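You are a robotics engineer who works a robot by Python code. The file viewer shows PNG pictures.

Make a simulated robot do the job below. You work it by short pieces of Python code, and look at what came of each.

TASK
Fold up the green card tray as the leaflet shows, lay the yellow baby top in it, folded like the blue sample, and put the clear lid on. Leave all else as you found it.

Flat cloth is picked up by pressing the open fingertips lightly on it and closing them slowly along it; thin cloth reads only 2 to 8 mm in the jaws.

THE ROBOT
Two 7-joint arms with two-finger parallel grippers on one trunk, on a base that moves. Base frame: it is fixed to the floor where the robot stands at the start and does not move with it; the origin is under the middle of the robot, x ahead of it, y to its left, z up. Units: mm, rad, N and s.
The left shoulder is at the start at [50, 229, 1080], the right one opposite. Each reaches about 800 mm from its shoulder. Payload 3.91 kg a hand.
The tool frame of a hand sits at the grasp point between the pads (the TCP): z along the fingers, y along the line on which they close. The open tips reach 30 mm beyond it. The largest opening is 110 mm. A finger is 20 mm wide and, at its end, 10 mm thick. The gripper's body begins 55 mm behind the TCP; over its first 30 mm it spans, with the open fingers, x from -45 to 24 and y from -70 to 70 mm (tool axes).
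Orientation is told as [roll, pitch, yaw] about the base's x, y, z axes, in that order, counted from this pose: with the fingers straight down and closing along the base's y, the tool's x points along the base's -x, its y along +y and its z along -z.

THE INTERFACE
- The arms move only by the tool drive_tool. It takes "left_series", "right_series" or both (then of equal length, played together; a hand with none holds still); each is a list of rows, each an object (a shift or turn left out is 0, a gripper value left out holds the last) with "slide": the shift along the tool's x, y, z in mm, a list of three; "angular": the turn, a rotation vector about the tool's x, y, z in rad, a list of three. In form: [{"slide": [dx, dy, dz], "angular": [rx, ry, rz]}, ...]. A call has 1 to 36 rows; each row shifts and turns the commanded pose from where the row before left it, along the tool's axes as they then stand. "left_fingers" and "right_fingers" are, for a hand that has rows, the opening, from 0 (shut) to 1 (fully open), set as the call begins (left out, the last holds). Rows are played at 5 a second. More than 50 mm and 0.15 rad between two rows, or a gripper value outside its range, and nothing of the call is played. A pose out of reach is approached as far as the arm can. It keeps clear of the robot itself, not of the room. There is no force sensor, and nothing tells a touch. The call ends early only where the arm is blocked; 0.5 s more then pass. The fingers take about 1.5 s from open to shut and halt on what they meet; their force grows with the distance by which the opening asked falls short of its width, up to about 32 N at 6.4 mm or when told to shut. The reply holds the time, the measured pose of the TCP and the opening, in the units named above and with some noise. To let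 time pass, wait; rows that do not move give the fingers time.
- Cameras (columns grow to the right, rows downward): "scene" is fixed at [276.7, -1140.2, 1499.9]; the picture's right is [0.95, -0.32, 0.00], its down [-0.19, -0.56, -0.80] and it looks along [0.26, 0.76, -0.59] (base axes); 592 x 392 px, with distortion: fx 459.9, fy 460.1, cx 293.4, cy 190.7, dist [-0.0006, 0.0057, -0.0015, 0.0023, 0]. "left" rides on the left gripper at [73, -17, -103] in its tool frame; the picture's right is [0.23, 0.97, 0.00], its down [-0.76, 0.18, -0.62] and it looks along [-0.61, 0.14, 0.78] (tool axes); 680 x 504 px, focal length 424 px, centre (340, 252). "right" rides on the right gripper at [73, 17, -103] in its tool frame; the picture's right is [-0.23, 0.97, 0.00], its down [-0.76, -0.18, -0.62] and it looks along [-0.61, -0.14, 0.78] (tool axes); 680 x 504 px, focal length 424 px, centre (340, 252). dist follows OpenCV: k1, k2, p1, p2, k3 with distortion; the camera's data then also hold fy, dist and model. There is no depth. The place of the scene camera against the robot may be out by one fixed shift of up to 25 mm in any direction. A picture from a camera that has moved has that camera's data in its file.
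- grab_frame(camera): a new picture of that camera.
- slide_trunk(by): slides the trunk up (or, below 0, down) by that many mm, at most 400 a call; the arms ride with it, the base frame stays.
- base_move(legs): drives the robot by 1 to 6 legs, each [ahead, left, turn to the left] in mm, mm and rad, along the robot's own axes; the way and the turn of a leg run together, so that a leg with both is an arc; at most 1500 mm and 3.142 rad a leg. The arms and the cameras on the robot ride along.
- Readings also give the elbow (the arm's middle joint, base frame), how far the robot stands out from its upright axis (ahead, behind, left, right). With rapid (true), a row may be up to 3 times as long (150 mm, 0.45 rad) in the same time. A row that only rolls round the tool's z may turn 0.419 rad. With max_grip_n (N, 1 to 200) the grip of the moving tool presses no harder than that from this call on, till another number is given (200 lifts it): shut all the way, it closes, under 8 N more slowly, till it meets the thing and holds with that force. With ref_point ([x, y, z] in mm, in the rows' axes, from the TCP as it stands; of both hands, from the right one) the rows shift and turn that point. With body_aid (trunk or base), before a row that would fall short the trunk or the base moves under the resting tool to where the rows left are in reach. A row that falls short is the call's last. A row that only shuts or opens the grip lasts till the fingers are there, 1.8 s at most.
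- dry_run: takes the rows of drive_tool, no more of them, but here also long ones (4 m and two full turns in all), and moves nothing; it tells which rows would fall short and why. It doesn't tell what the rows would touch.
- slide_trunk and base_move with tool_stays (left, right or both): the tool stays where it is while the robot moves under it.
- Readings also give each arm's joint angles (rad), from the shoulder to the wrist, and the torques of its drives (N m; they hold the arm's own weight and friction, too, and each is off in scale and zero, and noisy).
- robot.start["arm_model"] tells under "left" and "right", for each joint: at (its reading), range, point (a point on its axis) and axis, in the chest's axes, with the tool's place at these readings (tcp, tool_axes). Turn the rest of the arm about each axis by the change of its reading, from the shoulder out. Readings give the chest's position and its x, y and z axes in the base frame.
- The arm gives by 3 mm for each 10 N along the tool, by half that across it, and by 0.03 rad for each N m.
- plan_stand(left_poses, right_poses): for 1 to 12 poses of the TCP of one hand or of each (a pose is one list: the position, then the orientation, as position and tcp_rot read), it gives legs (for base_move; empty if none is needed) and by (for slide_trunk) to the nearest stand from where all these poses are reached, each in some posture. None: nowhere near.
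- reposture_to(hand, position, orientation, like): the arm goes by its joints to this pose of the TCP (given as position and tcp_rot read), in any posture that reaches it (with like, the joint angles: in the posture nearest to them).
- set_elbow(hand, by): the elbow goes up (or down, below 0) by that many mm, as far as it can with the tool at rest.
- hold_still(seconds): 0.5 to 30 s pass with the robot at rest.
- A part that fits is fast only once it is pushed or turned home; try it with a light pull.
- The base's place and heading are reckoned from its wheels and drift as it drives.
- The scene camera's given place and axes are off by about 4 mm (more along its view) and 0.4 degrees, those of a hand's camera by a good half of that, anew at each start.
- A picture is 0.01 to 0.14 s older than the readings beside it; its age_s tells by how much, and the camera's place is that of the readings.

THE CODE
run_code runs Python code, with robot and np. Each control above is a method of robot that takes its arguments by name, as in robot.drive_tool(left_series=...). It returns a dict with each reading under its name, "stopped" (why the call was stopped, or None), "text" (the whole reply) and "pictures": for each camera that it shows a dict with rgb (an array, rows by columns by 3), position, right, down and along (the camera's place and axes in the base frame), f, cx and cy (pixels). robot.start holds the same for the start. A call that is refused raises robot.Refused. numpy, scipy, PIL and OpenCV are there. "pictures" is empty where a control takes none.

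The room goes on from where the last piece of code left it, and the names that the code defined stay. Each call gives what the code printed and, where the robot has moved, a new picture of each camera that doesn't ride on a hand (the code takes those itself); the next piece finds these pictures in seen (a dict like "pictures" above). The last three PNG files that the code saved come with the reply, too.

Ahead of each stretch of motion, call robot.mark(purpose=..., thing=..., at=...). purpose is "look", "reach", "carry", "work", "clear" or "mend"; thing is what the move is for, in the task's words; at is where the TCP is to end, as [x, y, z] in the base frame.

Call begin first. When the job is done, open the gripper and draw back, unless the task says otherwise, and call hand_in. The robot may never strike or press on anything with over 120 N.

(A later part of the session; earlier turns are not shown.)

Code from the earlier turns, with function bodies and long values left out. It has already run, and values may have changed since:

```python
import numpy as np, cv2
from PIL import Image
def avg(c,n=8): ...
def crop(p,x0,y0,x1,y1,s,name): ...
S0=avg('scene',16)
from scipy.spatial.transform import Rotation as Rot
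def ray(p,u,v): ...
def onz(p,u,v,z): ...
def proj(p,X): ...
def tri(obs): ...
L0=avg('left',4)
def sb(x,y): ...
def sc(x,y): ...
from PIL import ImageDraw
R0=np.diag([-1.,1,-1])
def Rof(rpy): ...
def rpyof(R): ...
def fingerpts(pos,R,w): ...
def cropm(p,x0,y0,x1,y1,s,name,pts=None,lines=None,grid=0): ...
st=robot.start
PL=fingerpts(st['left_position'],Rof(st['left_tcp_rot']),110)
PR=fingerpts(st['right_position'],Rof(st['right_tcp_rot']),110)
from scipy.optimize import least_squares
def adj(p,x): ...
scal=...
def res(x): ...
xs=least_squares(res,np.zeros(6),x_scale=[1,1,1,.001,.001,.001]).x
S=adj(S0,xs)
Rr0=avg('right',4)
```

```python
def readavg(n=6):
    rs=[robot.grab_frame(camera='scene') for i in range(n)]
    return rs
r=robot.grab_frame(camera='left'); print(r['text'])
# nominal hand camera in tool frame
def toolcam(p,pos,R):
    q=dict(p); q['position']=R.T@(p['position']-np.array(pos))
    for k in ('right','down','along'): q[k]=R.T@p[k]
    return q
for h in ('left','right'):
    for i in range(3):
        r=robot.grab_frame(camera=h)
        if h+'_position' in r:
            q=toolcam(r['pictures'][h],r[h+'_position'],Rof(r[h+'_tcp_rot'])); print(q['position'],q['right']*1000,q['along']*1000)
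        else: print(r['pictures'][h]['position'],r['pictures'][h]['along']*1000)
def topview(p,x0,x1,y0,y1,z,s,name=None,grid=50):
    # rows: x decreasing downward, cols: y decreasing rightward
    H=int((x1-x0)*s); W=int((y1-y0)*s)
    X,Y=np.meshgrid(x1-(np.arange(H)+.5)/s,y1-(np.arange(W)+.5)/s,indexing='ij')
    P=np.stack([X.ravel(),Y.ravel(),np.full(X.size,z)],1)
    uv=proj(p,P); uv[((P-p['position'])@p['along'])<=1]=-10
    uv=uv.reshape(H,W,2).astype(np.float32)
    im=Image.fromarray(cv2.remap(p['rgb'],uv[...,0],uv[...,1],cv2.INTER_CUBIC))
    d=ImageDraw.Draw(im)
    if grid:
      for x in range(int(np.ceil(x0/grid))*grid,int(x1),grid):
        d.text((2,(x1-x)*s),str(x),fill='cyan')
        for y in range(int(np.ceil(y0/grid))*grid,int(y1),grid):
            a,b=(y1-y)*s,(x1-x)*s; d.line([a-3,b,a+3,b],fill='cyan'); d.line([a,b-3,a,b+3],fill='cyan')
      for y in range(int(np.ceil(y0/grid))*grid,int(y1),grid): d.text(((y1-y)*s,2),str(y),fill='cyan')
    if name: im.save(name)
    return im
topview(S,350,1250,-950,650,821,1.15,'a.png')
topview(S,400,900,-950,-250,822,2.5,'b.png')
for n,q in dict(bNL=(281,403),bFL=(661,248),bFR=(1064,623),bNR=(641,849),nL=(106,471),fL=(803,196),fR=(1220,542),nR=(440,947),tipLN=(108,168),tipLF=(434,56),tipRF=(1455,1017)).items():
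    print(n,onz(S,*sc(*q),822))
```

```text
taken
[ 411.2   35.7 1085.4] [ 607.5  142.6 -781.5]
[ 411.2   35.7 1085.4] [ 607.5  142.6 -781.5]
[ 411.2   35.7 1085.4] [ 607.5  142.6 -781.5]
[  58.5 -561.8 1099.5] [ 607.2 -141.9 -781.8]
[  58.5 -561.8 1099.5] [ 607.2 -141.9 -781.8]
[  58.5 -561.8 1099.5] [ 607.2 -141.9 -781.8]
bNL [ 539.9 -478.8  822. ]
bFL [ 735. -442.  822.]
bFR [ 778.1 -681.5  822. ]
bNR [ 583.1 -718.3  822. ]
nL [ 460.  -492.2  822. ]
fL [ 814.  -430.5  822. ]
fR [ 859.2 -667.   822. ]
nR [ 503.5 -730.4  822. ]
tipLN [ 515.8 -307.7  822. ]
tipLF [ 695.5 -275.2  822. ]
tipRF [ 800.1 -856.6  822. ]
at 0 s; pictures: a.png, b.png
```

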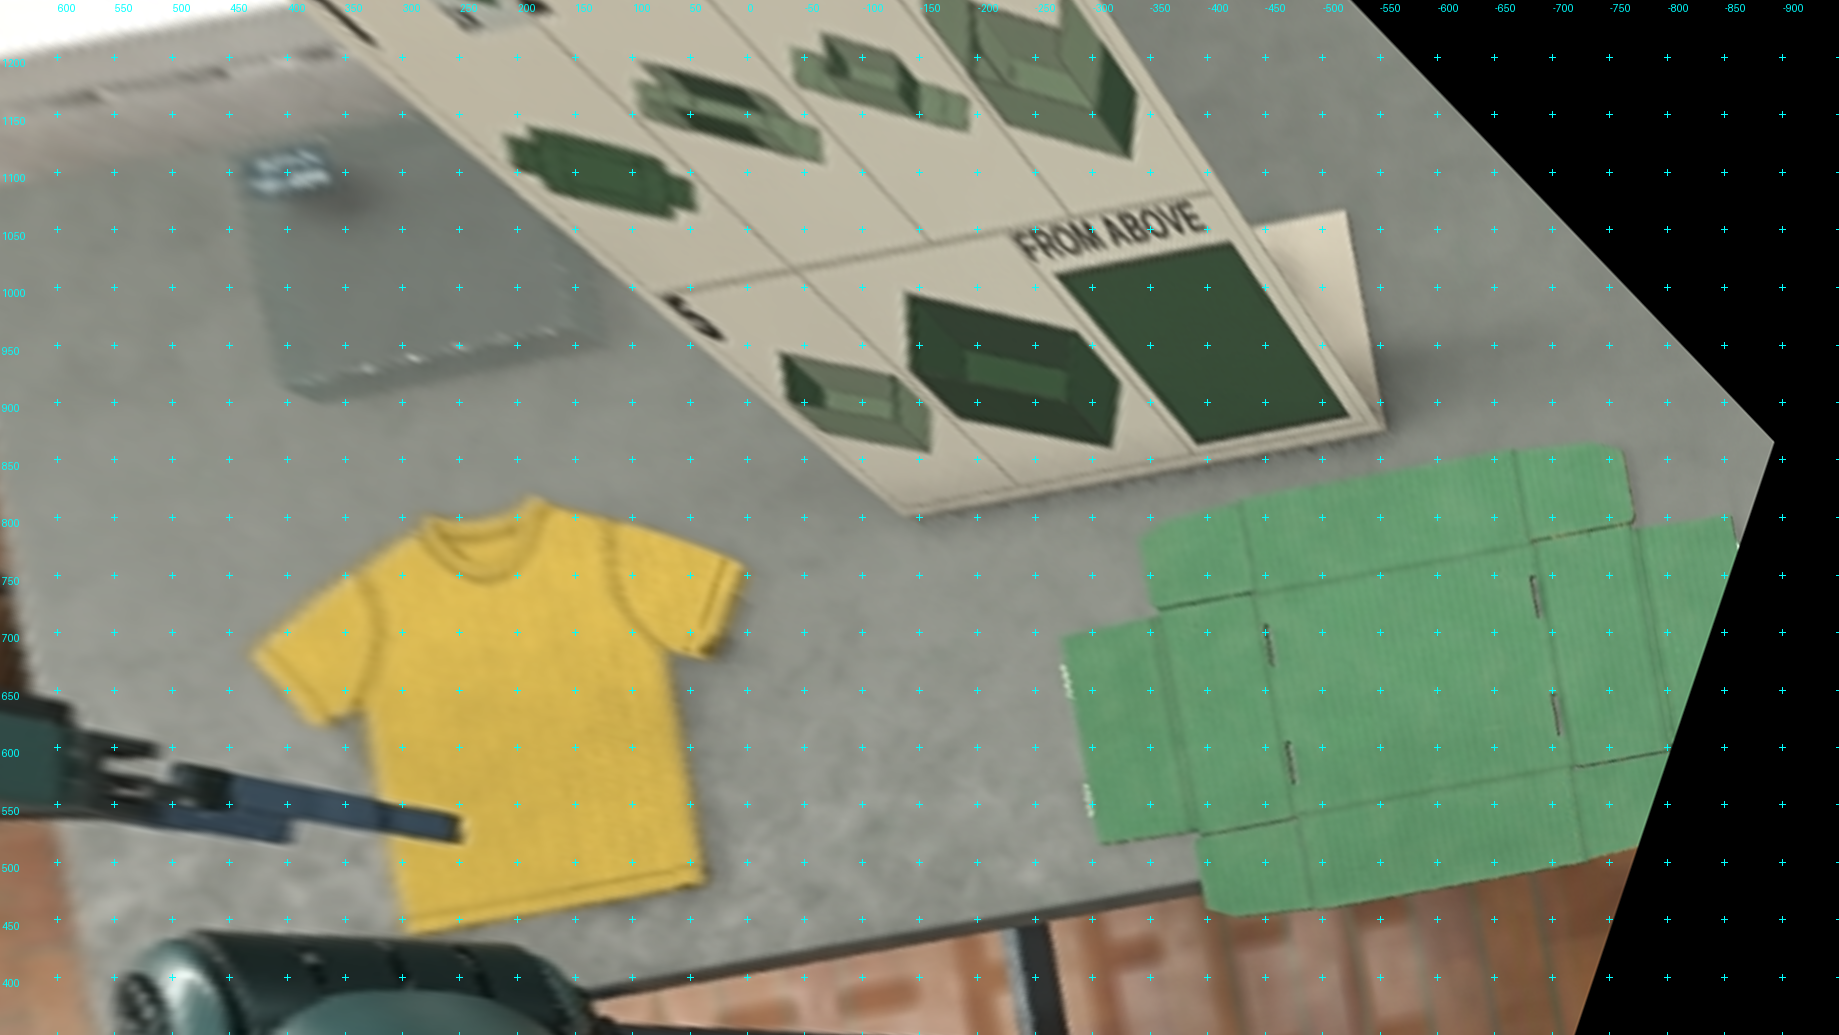

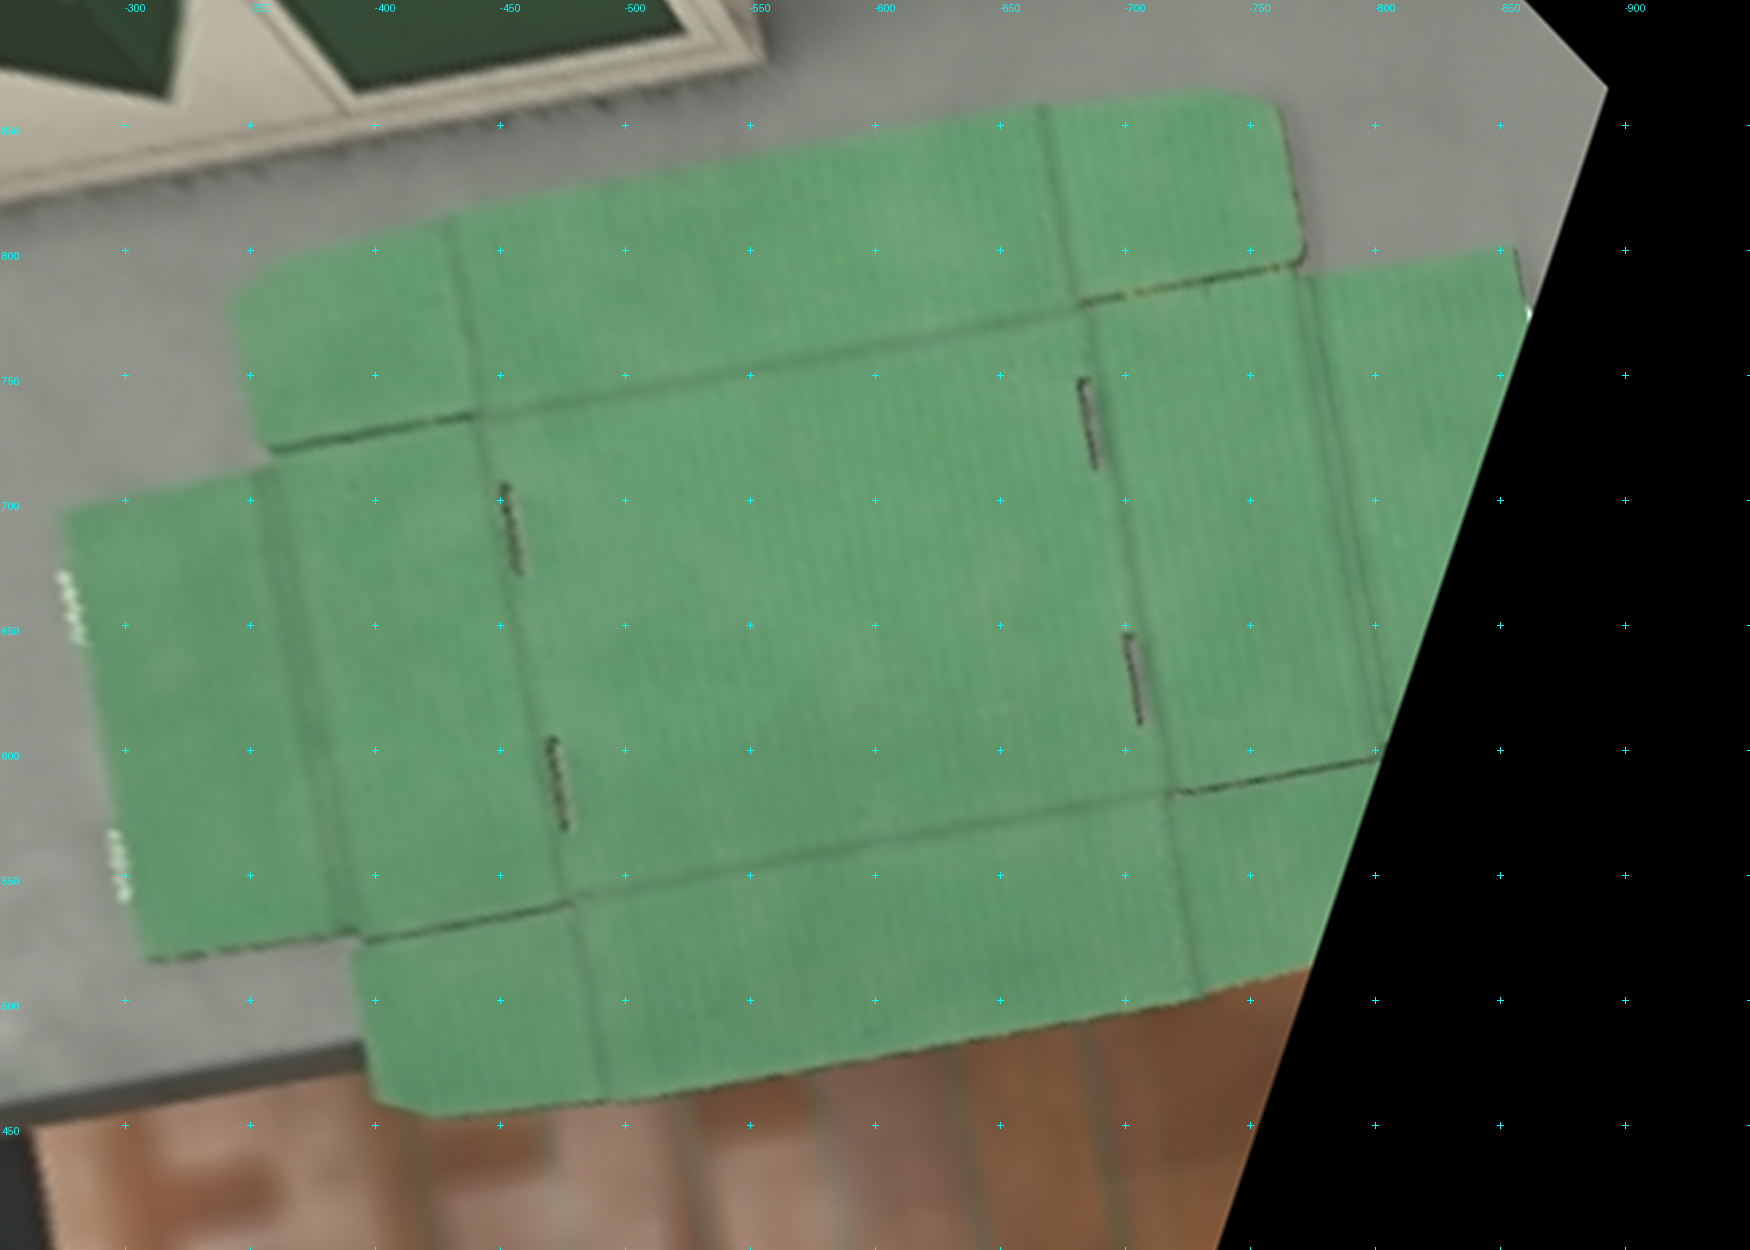

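```python
def ony(p,u,v,y):
    o,d=ray(p,u,v); return o+d*(y-o[1])/d[1]
print('leg foot',onz(S,195,248,0), onz(Rr0,222,194,0))
print('knee R',ony(S,163,312,-100),'knee L',ony(S,156,248,110))
print('chest',ony(S,92,100,0))
print('leaflet',onz(S,*(345+45/6,45+675/6),820),onz(S,*(345+730/6,45+1222/6),820),onz(S,*(345+1097/6,45+1052/6),820))
AM=st['arm_model']
def fk(h,q,full=False):
    m=AM[h]; T=np.eye(4); pts=[]; axs=[]
    for i in range(7):
        a=np.array(m['axis'][i]); a=a/np.linalg.norm(a); p=np.array(m['point'][i])
        pts.append(T[:3,:3]@p+T[:3,3]); axs.append(T[:3,:3]@a)
        Rm=Rot.from_rotvec(a*(q[i]-m['at'][i])).as_matrix(); Ti=np.eye(4); Ti[:3,:3]=Rm; Ti[:3,3]=p-Rm@p
        T=T@Ti
    pos=T[:3,:3]@np.array(m['tcp'])+T[:3,3]; R=T[:3,:3]@np.array(m['tool_axes']).T
    return (pos,R,np.array(pts),np.array(axs)) if full else (pos,R)
for h in ('left','right'):
    print(h,fk(h,np.zeros(7),True))
def ik(h,pos,R,q0,w=0.02):
    lo,hi=np.array(AM[h]['range']).T
    def f(q):
        p,Rm=fk(h,q); return np.r_[(p-pos)/100,Rot.from_matrix(Rm@R.T).as_rotvec(),w*(q-q0)]
    s=least_squares(f,np.clip(q0,lo+.021,hi-.021),bounds=(lo+.02,hi-.02))
    e=f(s.x); return s.x,np.linalg.norm(e[:3])*100,np.linalg.norm(e[3:6])
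crop(S0,0,0,260,392,4,'a.png')
```

```text
leg foot [365.6 532.    0. ] [  616.2 -1054.8     0. ]
knee R [ 207.8 -100.   341. ] knee L [220.2 110.  424. ]
chest [ 164.3    0.  1025.9]
leaflet [ 800.3 -143.3  820. ] [ 878.5 -555.1  820. ] [1068.5 -520.4  820. ]
left (array([  50.2,  228.9, -800. ]), array([[-1., -0.,  0.],
       [-0.,  1., -0.],
       [-0., -0., -1.]]), array([[  50. ,  164.6,    0. ],
       [  50. ,  229. ,    0. ],
       [  50.1,  229. ,  -93. ],
       [  70.1,  229. , -310. ],
       [  50.1,  228.9, -406.1],
       [  50.2,  228.9, -610. ],
       [  50.2,  228.9, -665. ]]), array([[ 0., -1.,  0.],
       [ 1.,  0.,  0.],
       [-0., -0.,  1.],
       [-0., -1., -0.],
       [-0.,  0.,  1.],
       [ 0., -1.,  0.],
       [-0.,  0.,  1.]]))
right (array([  49.9, -229. , -800.1]), array([[-1., -0.,  0.],
       [-0.,  1.,  0.],
       [-0.,  0., -1.]]), array([[  50. , -164.6,    0. ],
       [  50. , -229. ,    0. ],
       [  50. , -229. ,  -93.1],
       [  69.9, -228.9, -310. ],
       [  49.9, -229. , -406.1],
       [  49.9, -229. , -610.1],
       [  49.9, -229. , -665.1]]), array([[ 0., -1.,  0.],
       [-1.,  0., -0.],
       [ 0.,  0., -1.],
       [ 0., -1., -0.],
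       [-0.,  0., -1.],
       [ 0., -1., -0.],
       [ 0.,  0., -1.]]))
at 0 s; pictures: a.png
```

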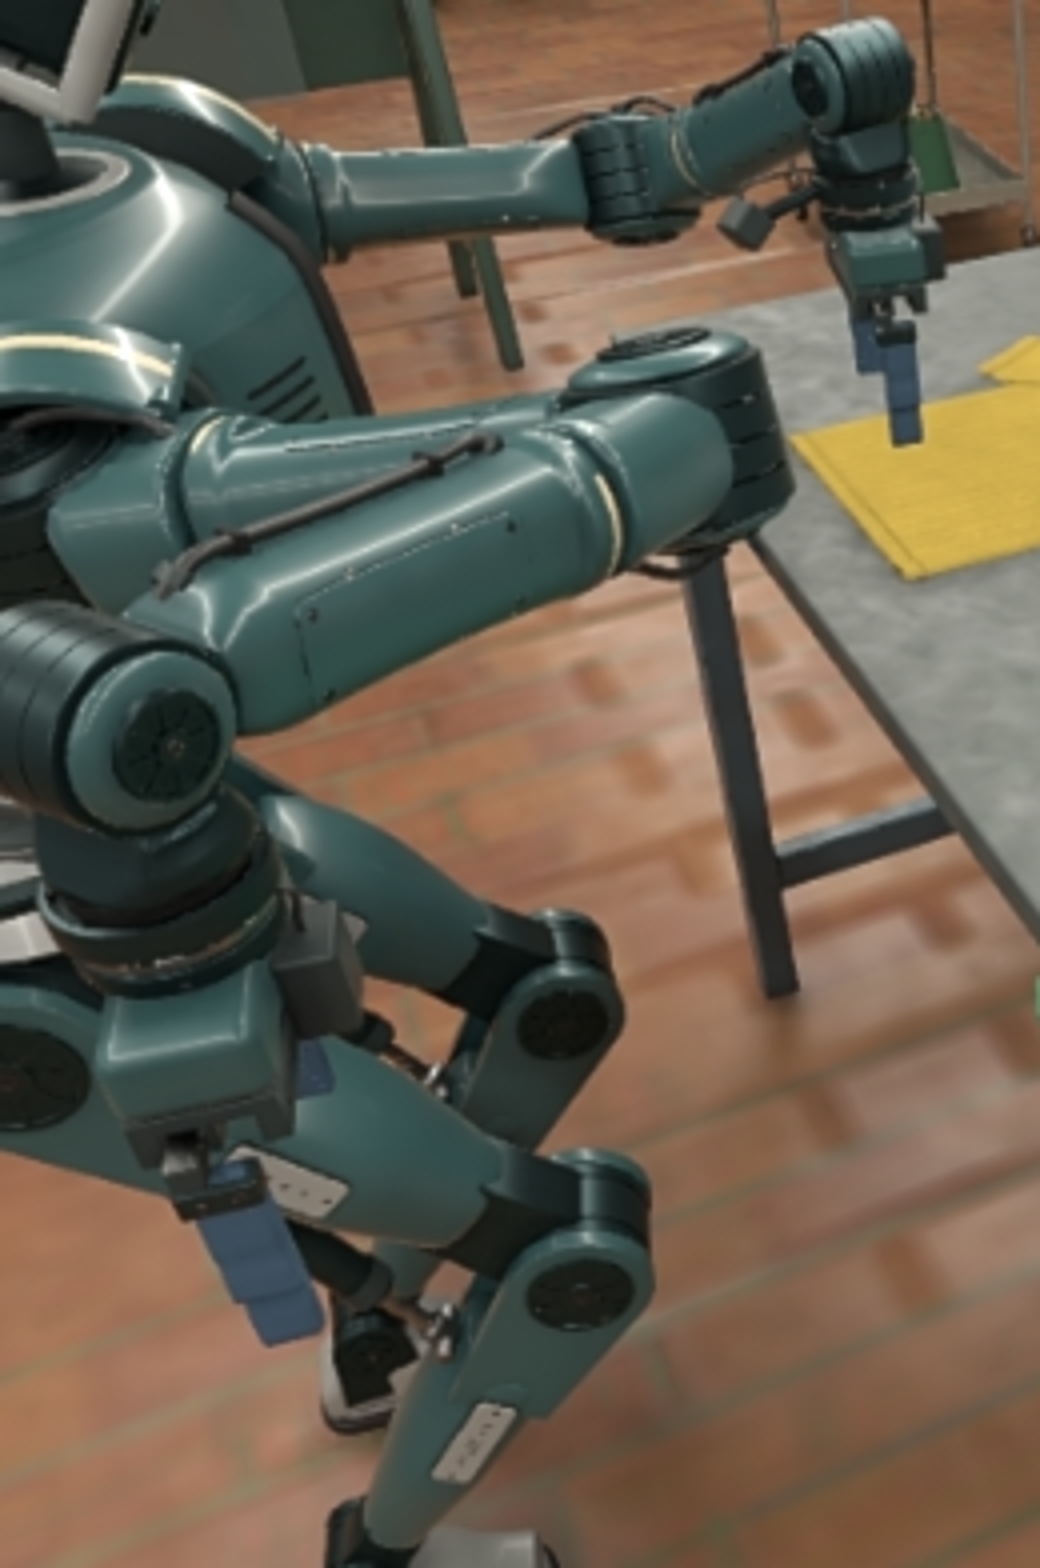

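```python
CN={}
for h,p,sy in (('left',L0,-17),('right',Rr0,17)):
    al=np.array([-0.6074,0.1422*(-np.sign(sy)),0.7816]); al/=np.linalg.norm(al)
    ri=np.array([0.2275*(-np.sign(sy)),0.9738,0]); ri-=al*(ri@al); ri/=np.linalg.norm(ri)
    CN[h]=dict(position=np.array([73.,sy,-103]),right=ri,down=np.cross(al,ri),along=al,f=423.9,cx=340.,cy=252.)
hobs={'left':[((10,-55,30),(182,131.7)),((-10,-55,30),(182,183)),((10,55,30),(497.8,198.3)),((-10,55,30),(475.6,239))],
      'right':[((10,55,30),(496.3,122.5)),((-10,55,30),(496.5,176)),((10,-55,30),(179.3,192.3))]}
HX={}
for h in hobs:
    def res(x):
        q=adj(CN[h],x); return np.r_[(proj(q,[a for a,b in hobs[h]])-[b for a,b in hobs[h]]).ravel()/1.0,x[:3]/1.8,x[3:]/0.003]
    HX[h]=least_squares(res,np.zeros(6),x_scale=[1,1,1,.001,.001,.001]).x
    print(h,HX[h][:3],HX[h][3:]*1000,res(HX[h]))
def campose(h,p):
    # tool pose implied by picture
    A=np.array([p['right'],p['down'],p['along']]).T; B=np.array([CN[h]['right'],CN[h]['down'],CN[h]['along']]).T
    R=Rot.from_matrix(A@B.T).as_matrix(); return p['position']-R@CN[h]['position'],R
def fixcam(h,p,pose=None):
    pos,R=pose if pose else campose(h,p); c=adj(CN[h],HX[h]); q=dict(p)
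    q['position']=pos+R@c['position']
    for k in ('right','down','along'): q[k]=R@c[k]
    q['tool']=(pos,R); q['hand']=h; q['raw']=p
    return q
def shot(h,n=3): return fixcam(h,avg(h,n))
Lc=fixcam('left',L0)
print(tri([(S,*sb(283,630)),(Lc,313,69)]),tri([(S,*sb(662,570)),(Lc,266,297)]),tri([(S,*sb(388,316)),(Lc,657,313)]))
def Rz(a): return Rot.from_euler('z',a,degrees=True).as_matrix()
def Ry(a): return Rot.from_euler('y',a,degrees=True).as_matrix()
def Rx(a): return Rot.from_euler('x',a,degrees=True).as_matrix()
def ori(yaw=0,fwd=0,left=0):
    # fingers tilted forward (+u) by fwd, toward left(+v) by left; spun by yaw
    return Ry(-fwd)@Rx(left)@Rz(yaw)@R0
qn=np.array([0.6,0.6,-0.8,1.5,0.8,-1.2,0.5])
np.set_printoptions(precision=2)
for D,H in ((440,1230),):
  for n,h,tip,R in [('hold','left',(0,70,0),ori()),('near0','right',(-160,-100,-20),ori(0,35)),('near1','right',(-55,-100,60),ori(0,35)),
     ('far0','right',(120,-100,0),ori(90)),('far0b','right',(120,-100,0),ori(-90)),('endR','right',(-145,-250,-15),ori(0,35)),('endL','left',(-145,250,-15),ori(0,35)),('earL','left',(50,190,20),ori()),('pinchL','left',(-60,120,10),ori())]:
    pos=np.array(tip)+[D,0,820-H]-30*R[:,2]
    q,e,er=ik(h,pos,R,qn); P=fk(h,q,True)[2]
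    print(n,q,round(e,1),round(er,2),'elbow',P[3].round(),'wrist',P[5].round())
```

```text
left [ 1.4 -1.   2.2] [-0.1  0.4  1.6] [ 0.3 -1.3  0.3  0.9  0.2 -1.2 -1.   1.6  0.8 -0.6  1.2 -0.   0.1  0.5]
right [-0.8  1.2  1.4] [-1.7 -0.3  1.6] [-0.1 -0.   0.   0.8  0.3 -0.9 -0.4  0.7  0.8 -0.6 -0.1  0.5]
(array([483.1,  35.6, 821.5]), [np.float64(0.2400449750915287), np.float64(0.24004497509171335)]) (array([675. ,  31.1, 822.2]), [np.float64(0.12396585472763993), np.float64(0.12396585472765984)]) (array([619.7, 377.9, 818. ]), [np.float64(0.32332371881980027), np.float64(0.3233237188198382)])
hold [ 0.69  0.29 -0.97  1.56  0.72 -1.74  0.93] 0.0 0.0 elbow [ 251.  301. -226.] wrist [ 440.   70. -190.]
near0 [-0.04  0.57 -1.13  2.25 -0.37 -1.49  1.2 ] 0.0 0.0 elbow [  47. -380. -271.] wrist [ 154. -100. -250.]
near1 [ 0.32  0.5  -0.99  2.25  0.01 -1.68  1.07] 0.0 0.0 elbow [ 147. -364. -263.] wrist [ 259. -100. -170.]
far0 [ 1.01  0.19 -1.11  0.96  0.94 -1.5  -0.91] 0.0 0.0 elbow [ 315. -271. -157.] wrist [ 560. -100. -190.]
far0b [ 0.83  0.05 -0.65  0.96  0.5  -1.65  2.06] 0.0 0.0 elbow [ 290. -233. -197.] wrist [ 560. -100. -190.]
endR [-0.29  1.07 -0.73  2.35 -0.14 -1.08  1.27] 0.0 0.0 elbow [  19. -495. -157.] wrist [ 169. -250. -245.]
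endL [-0.29  1.07 -0.74  2.35 -0.14 -1.08  1.27] 0.0 0.0 elbow [  19.  495. -157.] wrist [ 169.  250. -245.]
earL [ 0.75  0.51 -0.87  1.5   0.86 -1.69  0.69] 0.0 0.0 elbow [ 249.  368. -194.] wrist [ 490.  190. -170.]
pinchL [ 0.56  0.5  -0.94  1.88  0.75 -1.79  1.  ] 0.0 0.0 elbow [ 209.  362. -231.] wrist [ 380.  120. -180.]
at 0 s; pictures: none, as the robot has not moved
```

```python
Rt=ori(0,15); pt=np.array([430,-170,1050.])
q,e,er=ik('right',pt-[0,0,1260],Rt,qn); print(q,e,er,fk('right',q,True)[2][[3,5]])
robot.mark(purpose='reach',thing='green card tray',at=[483,52,1162])
r=robot.slide_trunk(by=180); print(r['text'])
Lh=shot('left'); Image.fromarray(Lh['rgb']).save('a.png')
robot.mark(purpose='reach',thing='green card tray',at=pt.tolist())
r=robot.reposture_to(hand='right',position=pt.tolist(),orientation=rpyof(Rt).tolist(),like=q.tolist()); print(r['text'])
Rh=shot('right'); Image.fromarray(Rh['rgb']).save('b.png')
```

```text
[ 0.82  0.63 -0.77  2.11  0.9  -1.95  1.01] 0.02090202747828036 0.0003528311775573223 [[ 248.18 -400.89 -166.39]
 [ 380.83 -170.07  -26.49]]
t: 2.9
left_position: [484.1, 53.0, 1162.0]
left_tcp_rot: [0.0, 0.0, -0.001]
left_grip_width: 109.9
left_joint angles: [1.433, 0.264, -1.077, 1.48, 1.381, -2.009, 1.14]
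left_joint torques: [15.99, 0.4, 7.01, -1.18, 0.18, 0.29, -0.23]
left_elbow: [353.2, 291.6, 1226.4]
right_position: [132.9, -578.9, 1175.5]
right_tcp_rot: [-0.001, 0.0, 0.0]
right_grip_width: 110.1
right_joint angles: [1.766, 0.356, 1.281, 1.95, -1.826, -1.703, -2.351]
right_joint torques: [7.53, -2.7, -4.44, -0.64, 0.03, -0.15, -0.06]
right_elbow: [326.7, -354.9, 1319.8]
trunk travel left (down, up): [-480.0, 23.0]
robot x, y, heading: [-2.8, 0.9, -0.0]
stands out: [530.0, 295.0, 363.0, 650.0]
chest position: [0.5, -0.3, 1259.4]
chest axes: [[1.0, 0.0, -0.0002], [0.0, 1.0, 0.0001], [0.0002, -0.0001, 1.0]]
t: 9.3
left_position: [483.6, 52.9, 1161.9]
left_tcp_rot: [0.0, 0.0, -0.001]
left_grip_width: 109.9
left_joint angles: [1.436, 0.264, -1.075, 1.478, 1.382, -2.011, 1.141]
left_joint torques: [16.77, -1.07, 6.9, -1.09, 0.05, 0.37, -0.12]
left_elbow: [353.7, 291.4, 1226.7]
right_position: [430.0, -171.0, 1050.2]
right_tcp_rot: [0.0, -0.265, -0.003]
right_grip_width: 110.1
right_joint angles: [0.909, 0.7, -0.885, 2.107, 0.979, -1.873, 1.072]
right_joint torques: [9.68, 3.3, 3.69, 3.07, -0.1, 0.11, -0.03]
right_elbow: [252.4, -415.7, 1121.4]
trunk travel left (down, up): [-480.0, 23.0]
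robot x, y, heading: [-2.8, 0.9, -0.0]
stands out: [529.0, 295.0, 363.0, 488.0]
chest position: [-0.8, 0.0, 1258.3]
chest axes: [[1.0, 0.0, 0.0], [0.0, 1.0, 0.0], [0.0, 0.0, 1.0]]
at 9 s; pictures: scene, a.png, b.png
```

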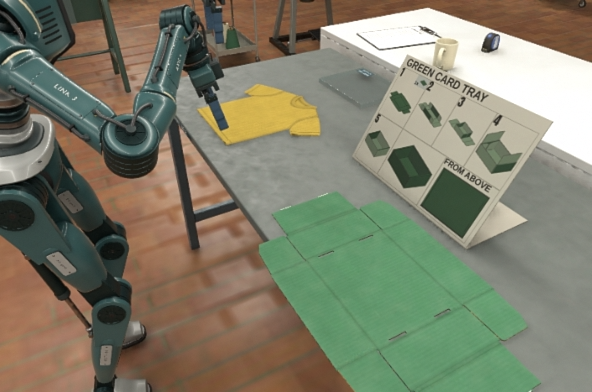

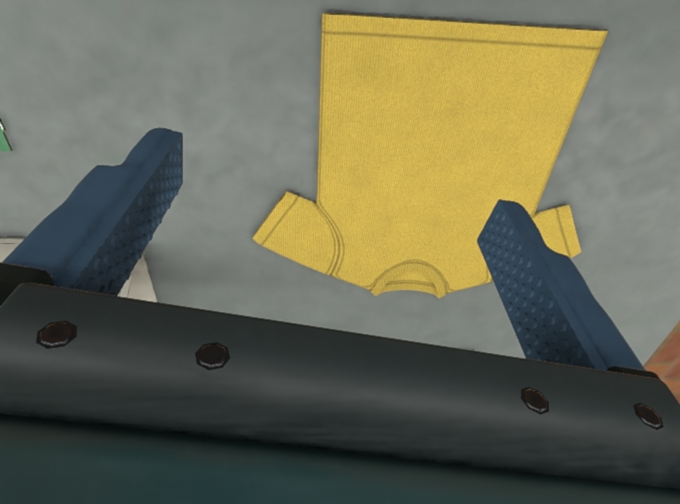

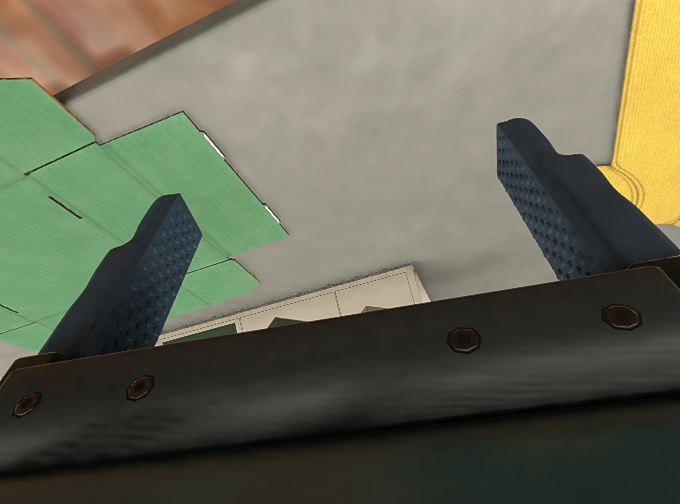

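```python
cropm(Rh,0,60,310,330,5,'a.png',grid=20)
cropm(Rh,170,100,300,245,9,'b.png',grid=10)
print(tri([(S,*sc(108,168)),(Rh,183.5,112)]),tri([(S,*sc(434,56)),(Rh,288.5,234.5)]),tri([(S,*sc(281,403)),(Rh,24,174.5)]))
print(tri([(Lc,313,69),(Lh,324,13.5)]),tri([(Lc,266,297),(Lh,288,192)]),tri([(Lc,657,313),(Lh,568.5,205)]))
topview(Rh,430,850,-600,-200,822,3,'c.png')
```

```text
(array([ 515.64, -306.37,  820.56]), [np.float64(0.5737574632118992), np.float64(0.5737574632118299)]) (array([ 694.82, -274.78,  820.27]), [np.float64(1.5992959271965328), np.float64(1.5992959271965084)]) (array([ 538.6 , -478.77,  821.06]), [np.float64(1.5343128713648577), np.float64(1.5343128713647576)])
(array([479.47,  35.43, 833.45]), [np.float64(0.09541575171225927), np.float64(0.09541575171227322)]) (array([674.24,  31.43, 823.19]), [np.float64(0.2844925217639755), np.float64(0.2844925217639671)]) (array([610.71, 361.07, 830.85]), [np.float64(0.9639174568687136), np.float64(0.9639174568685436)])
at 9 s; pictures: a.png, b.png, c.png
```

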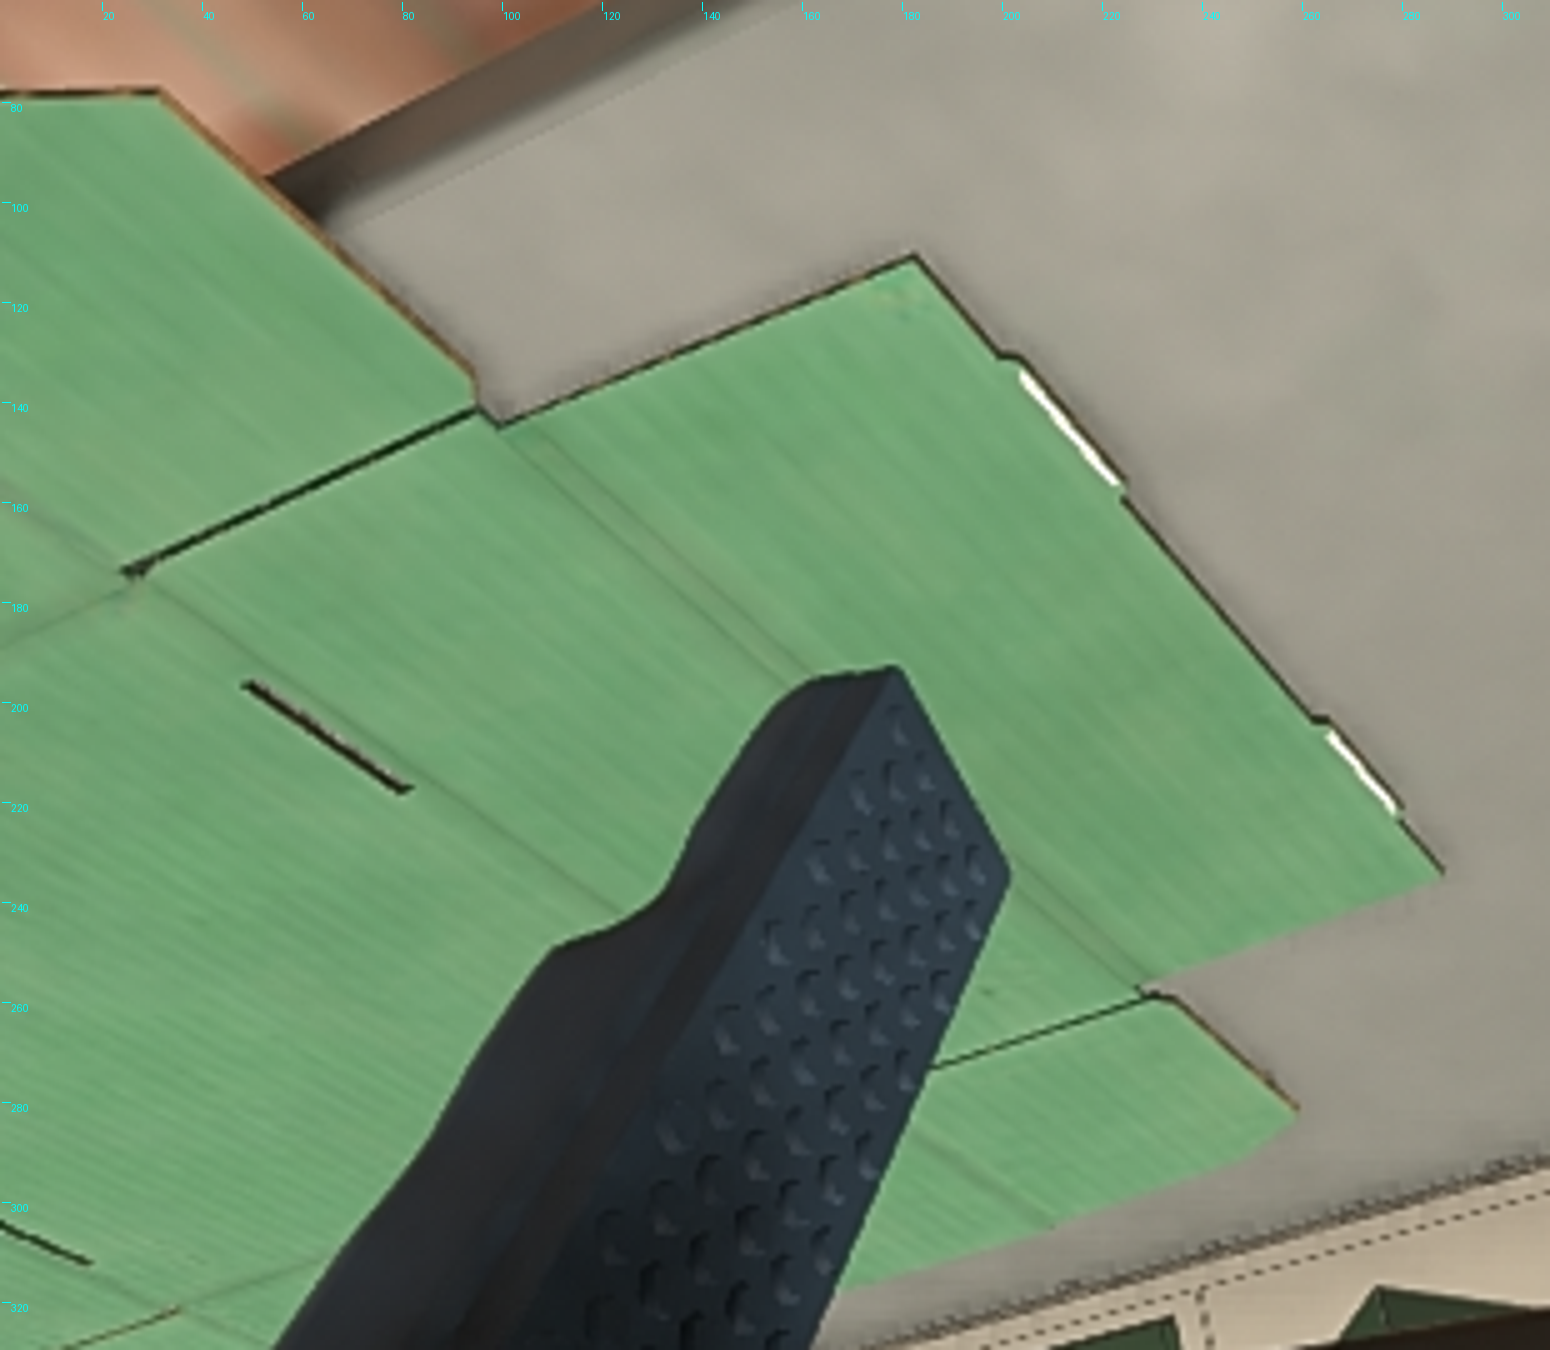

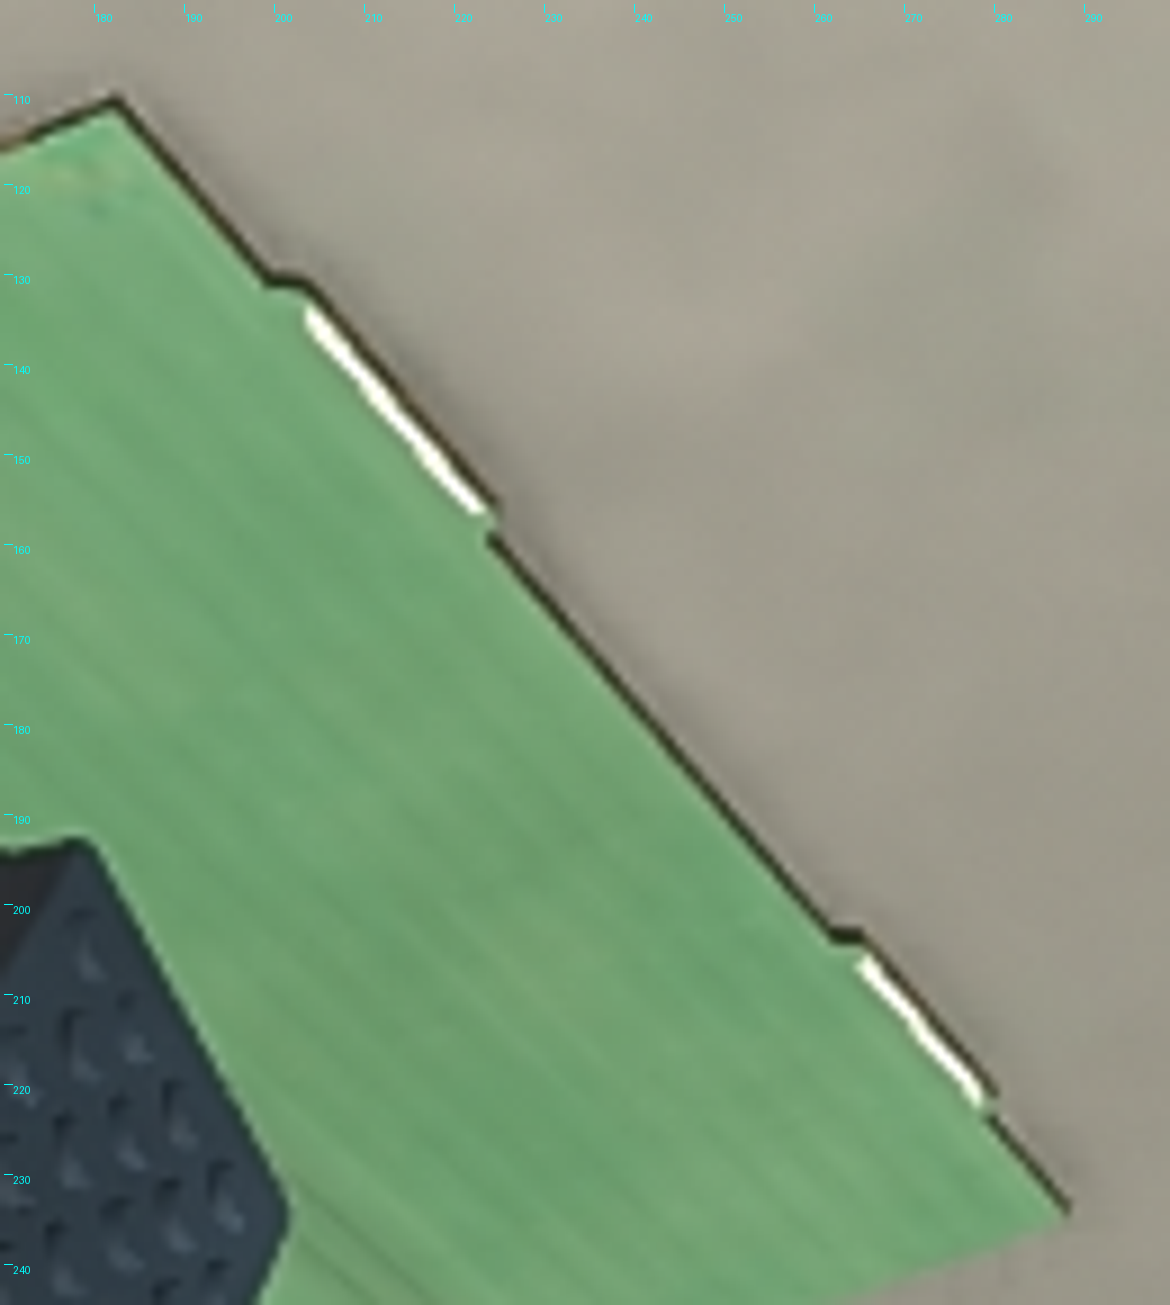

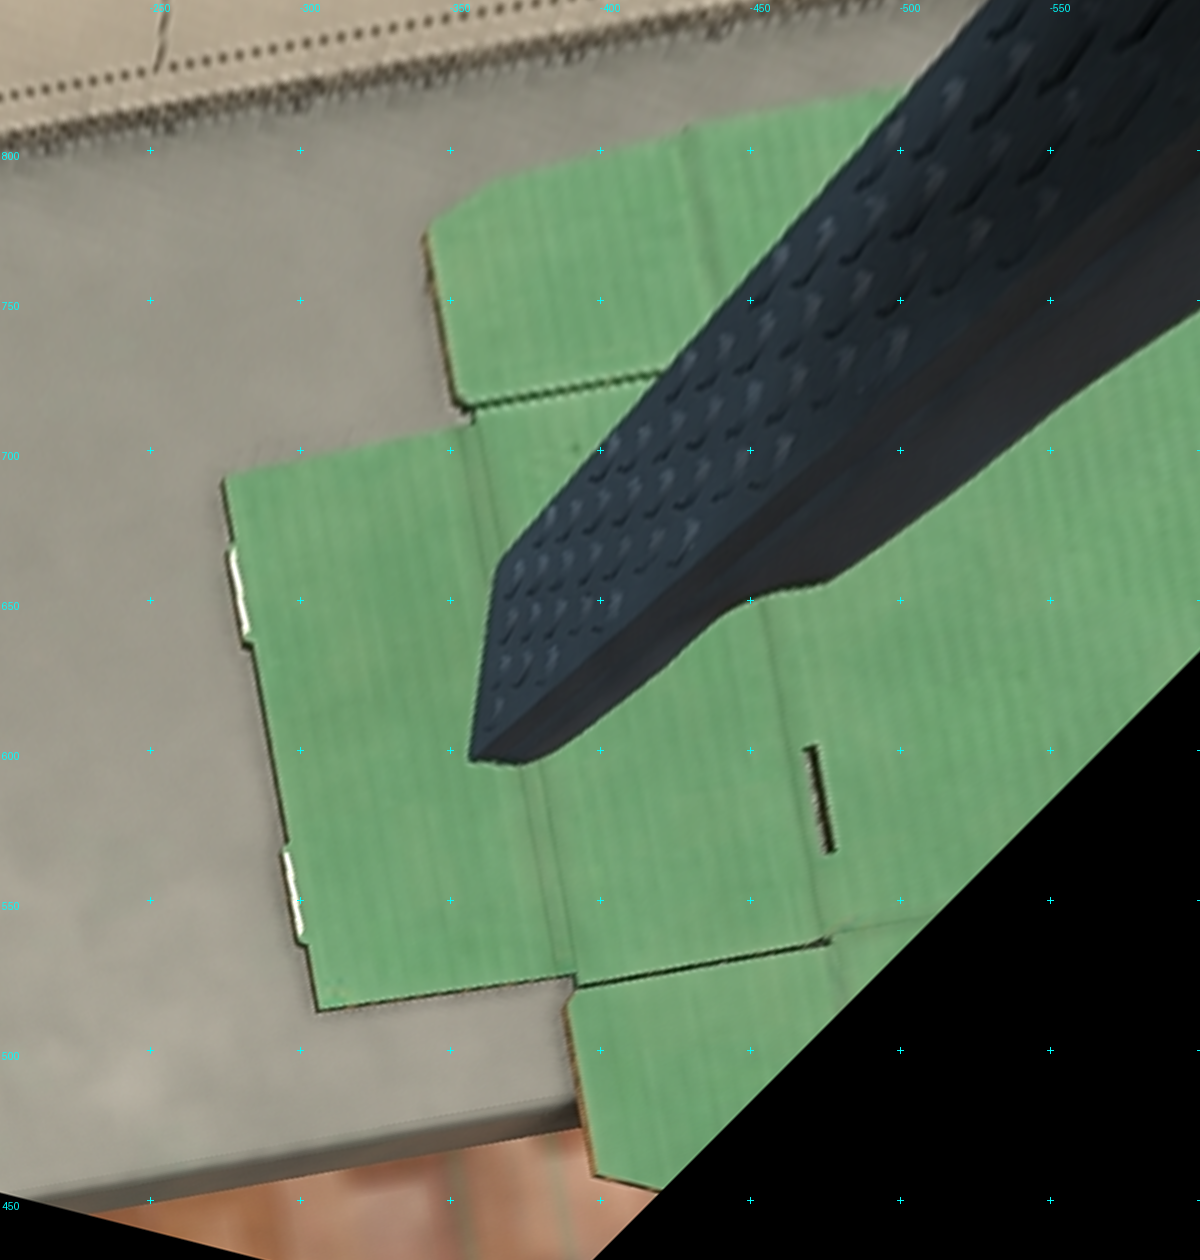

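```python
last=r
def leg_to(x,y,th):
    bx,by,bt=last['robot x, y, heading']; d=Rz(-np.degrees(bt))[:2,:2]@np.array([x-bx,y-by]); t=th-bt
    if abs(t)<1e-6: return [float(d[0]),float(d[1]),0.]
    V=np.array([[np.sin(t)/t,-(1-np.cos(t))/t],[(1-np.cos(t))/t,np.sin(t)/t]]); a=np.linalg.solve(V,d)
    return [float(a[0]),float(a[1]),float(t)]
A0=10.3; C0=np.array([658,-580,820.]); RT=Rz(A0)
b=C0+RT@[-440,0,0]; lg=leg_to(b[0],b[1],np.radians(A0)); print(b,lg)
robot.mark(purpose='reach',thing='green card tray',at=(C0+RT@[-10,-170,230]).tolist())
last=robot.base_move(legs=[lg]); print(last['text'])
L1=shot('left'); R1=shot('right')
Image.fromarray(L1['rgb']).save('a.png'); Image.fromarray(R1['rgb']).save('b.png')
```

```text
[ 225.09 -658.67  820.  ] [167.9911684470621, -678.2795609994099, 0.17976891295541594]
t: 15.8
left_position: [697.5, -525.8, 1161.7]
left_tcp_rot: [0.0, 0.0, 0.174]
left_grip_width: 109.9
left_joint angles: [1.436, 0.264, -1.077, 1.478, 1.382, -2.011, 1.141]
left_joint torques: [15.72, 0.09, 6.73, -0.49, 0.07, 0.44, -0.18]
left_elbow: [526.2, -311.8, 1228.6]
right_position: [683.5, -756.3, 1049.9]
right_tcp_rot: [0.002, -0.265, 0.175]
right_grip_width: 110.1
right_joint angles: [0.909, 0.7, -0.883, 2.108, 0.977, -1.871, 1.072]
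right_joint torques: [10.36, 3.18, 3.74, 2.75, -0.05, -0.01, -0.02]
right_elbow: [551.1, -1028.6, 1118.6]
trunk travel left (down, up): [-479.0, 24.0]
robot x, y, heading: [230.6, -665.4, 0.177]
stands out: [529.0, 295.0, 363.0, 488.0]
chest position: [230.3, -662.1, 1259.6]
chest axes: [[0.9849, 0.1733, 0.0002], [-0.1733, 0.9849, -0.0002], [-0.0002, 0.0002, 1.0]]
at 16 s; pictures: scene, a.png, b.png
```

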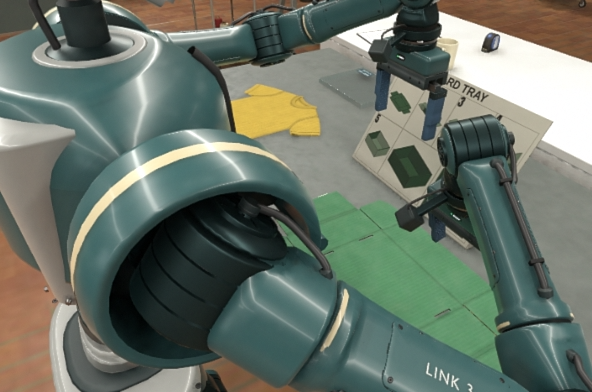

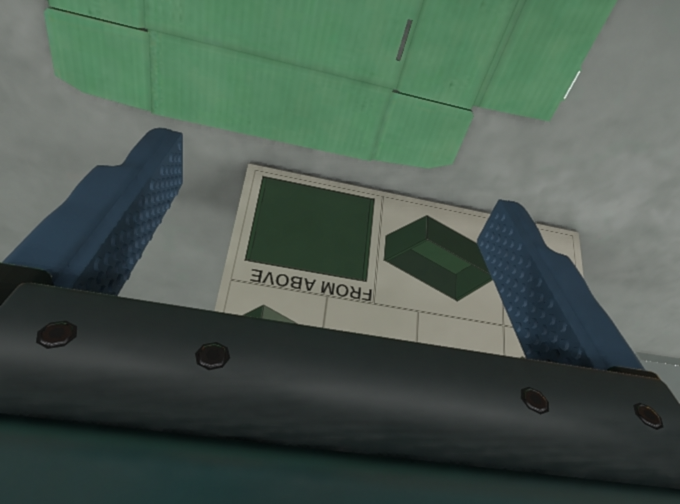

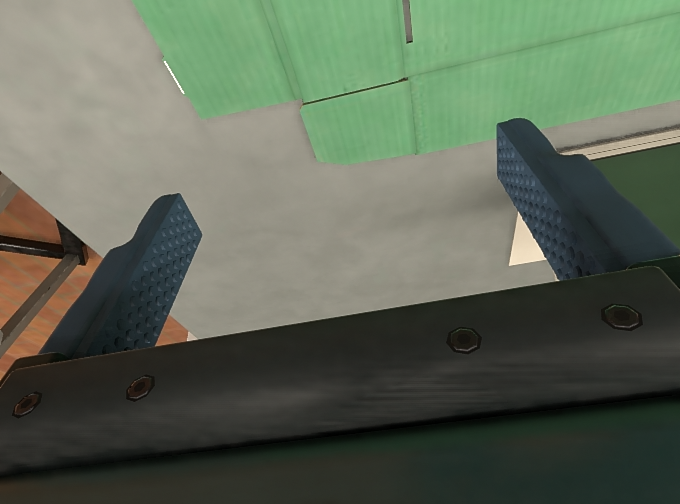

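```python
def T2B(p): return C0+RT@np.array(p,float)
def B2T(p): return RT.T@(np.array(p,float)-C0)
def camT(p):
    q=dict(p); q['position']=B2T(p['position'])
    for k in ('right','down','along'): q[k]=RT.T@p[k]
    return q
def shot(h,n=3):
    return camT(fixcam(h,avg(h,n))) if h!='scene' else camT(adj(avg('scene',n),xs))
ST=camT(S); L1t=camT(L1); R1t=camT(R1)
topview(ST,-220,260,-340,340,1.5,2.6,'a.png',grid=20)
topview(L1t,-40,260,-340,340,1.5,2.6,'b.png',grid=20)
topview(R1t,-40,260,-340,340,1.5,2.6,'c.png',grid=20)
print(tri([(L1t,148.5,30),(R1t,408.5,78.5)]),tri([(L1t,154,114.5),(R1t,415.5,155)]),tri([(L1t,48,7.5),(R1t,302,104.5)]))
```

```text
(array([  95.18, -128.16,    1.58]), [np.float64(0.2522987260411917), np.float64(0.2522987260411754)]) (array([ 180.29, -128.84,   -3.57]), [np.float64(0.011500808994227781), np.float64(0.011500808994243118)]) (array([  96.26, -216.97,    0.39]), [np.float64(0.6410946772376569), np.float64(0.6410946772376551)])
at 16 s; pictures: a.png, b.png, c.png
```

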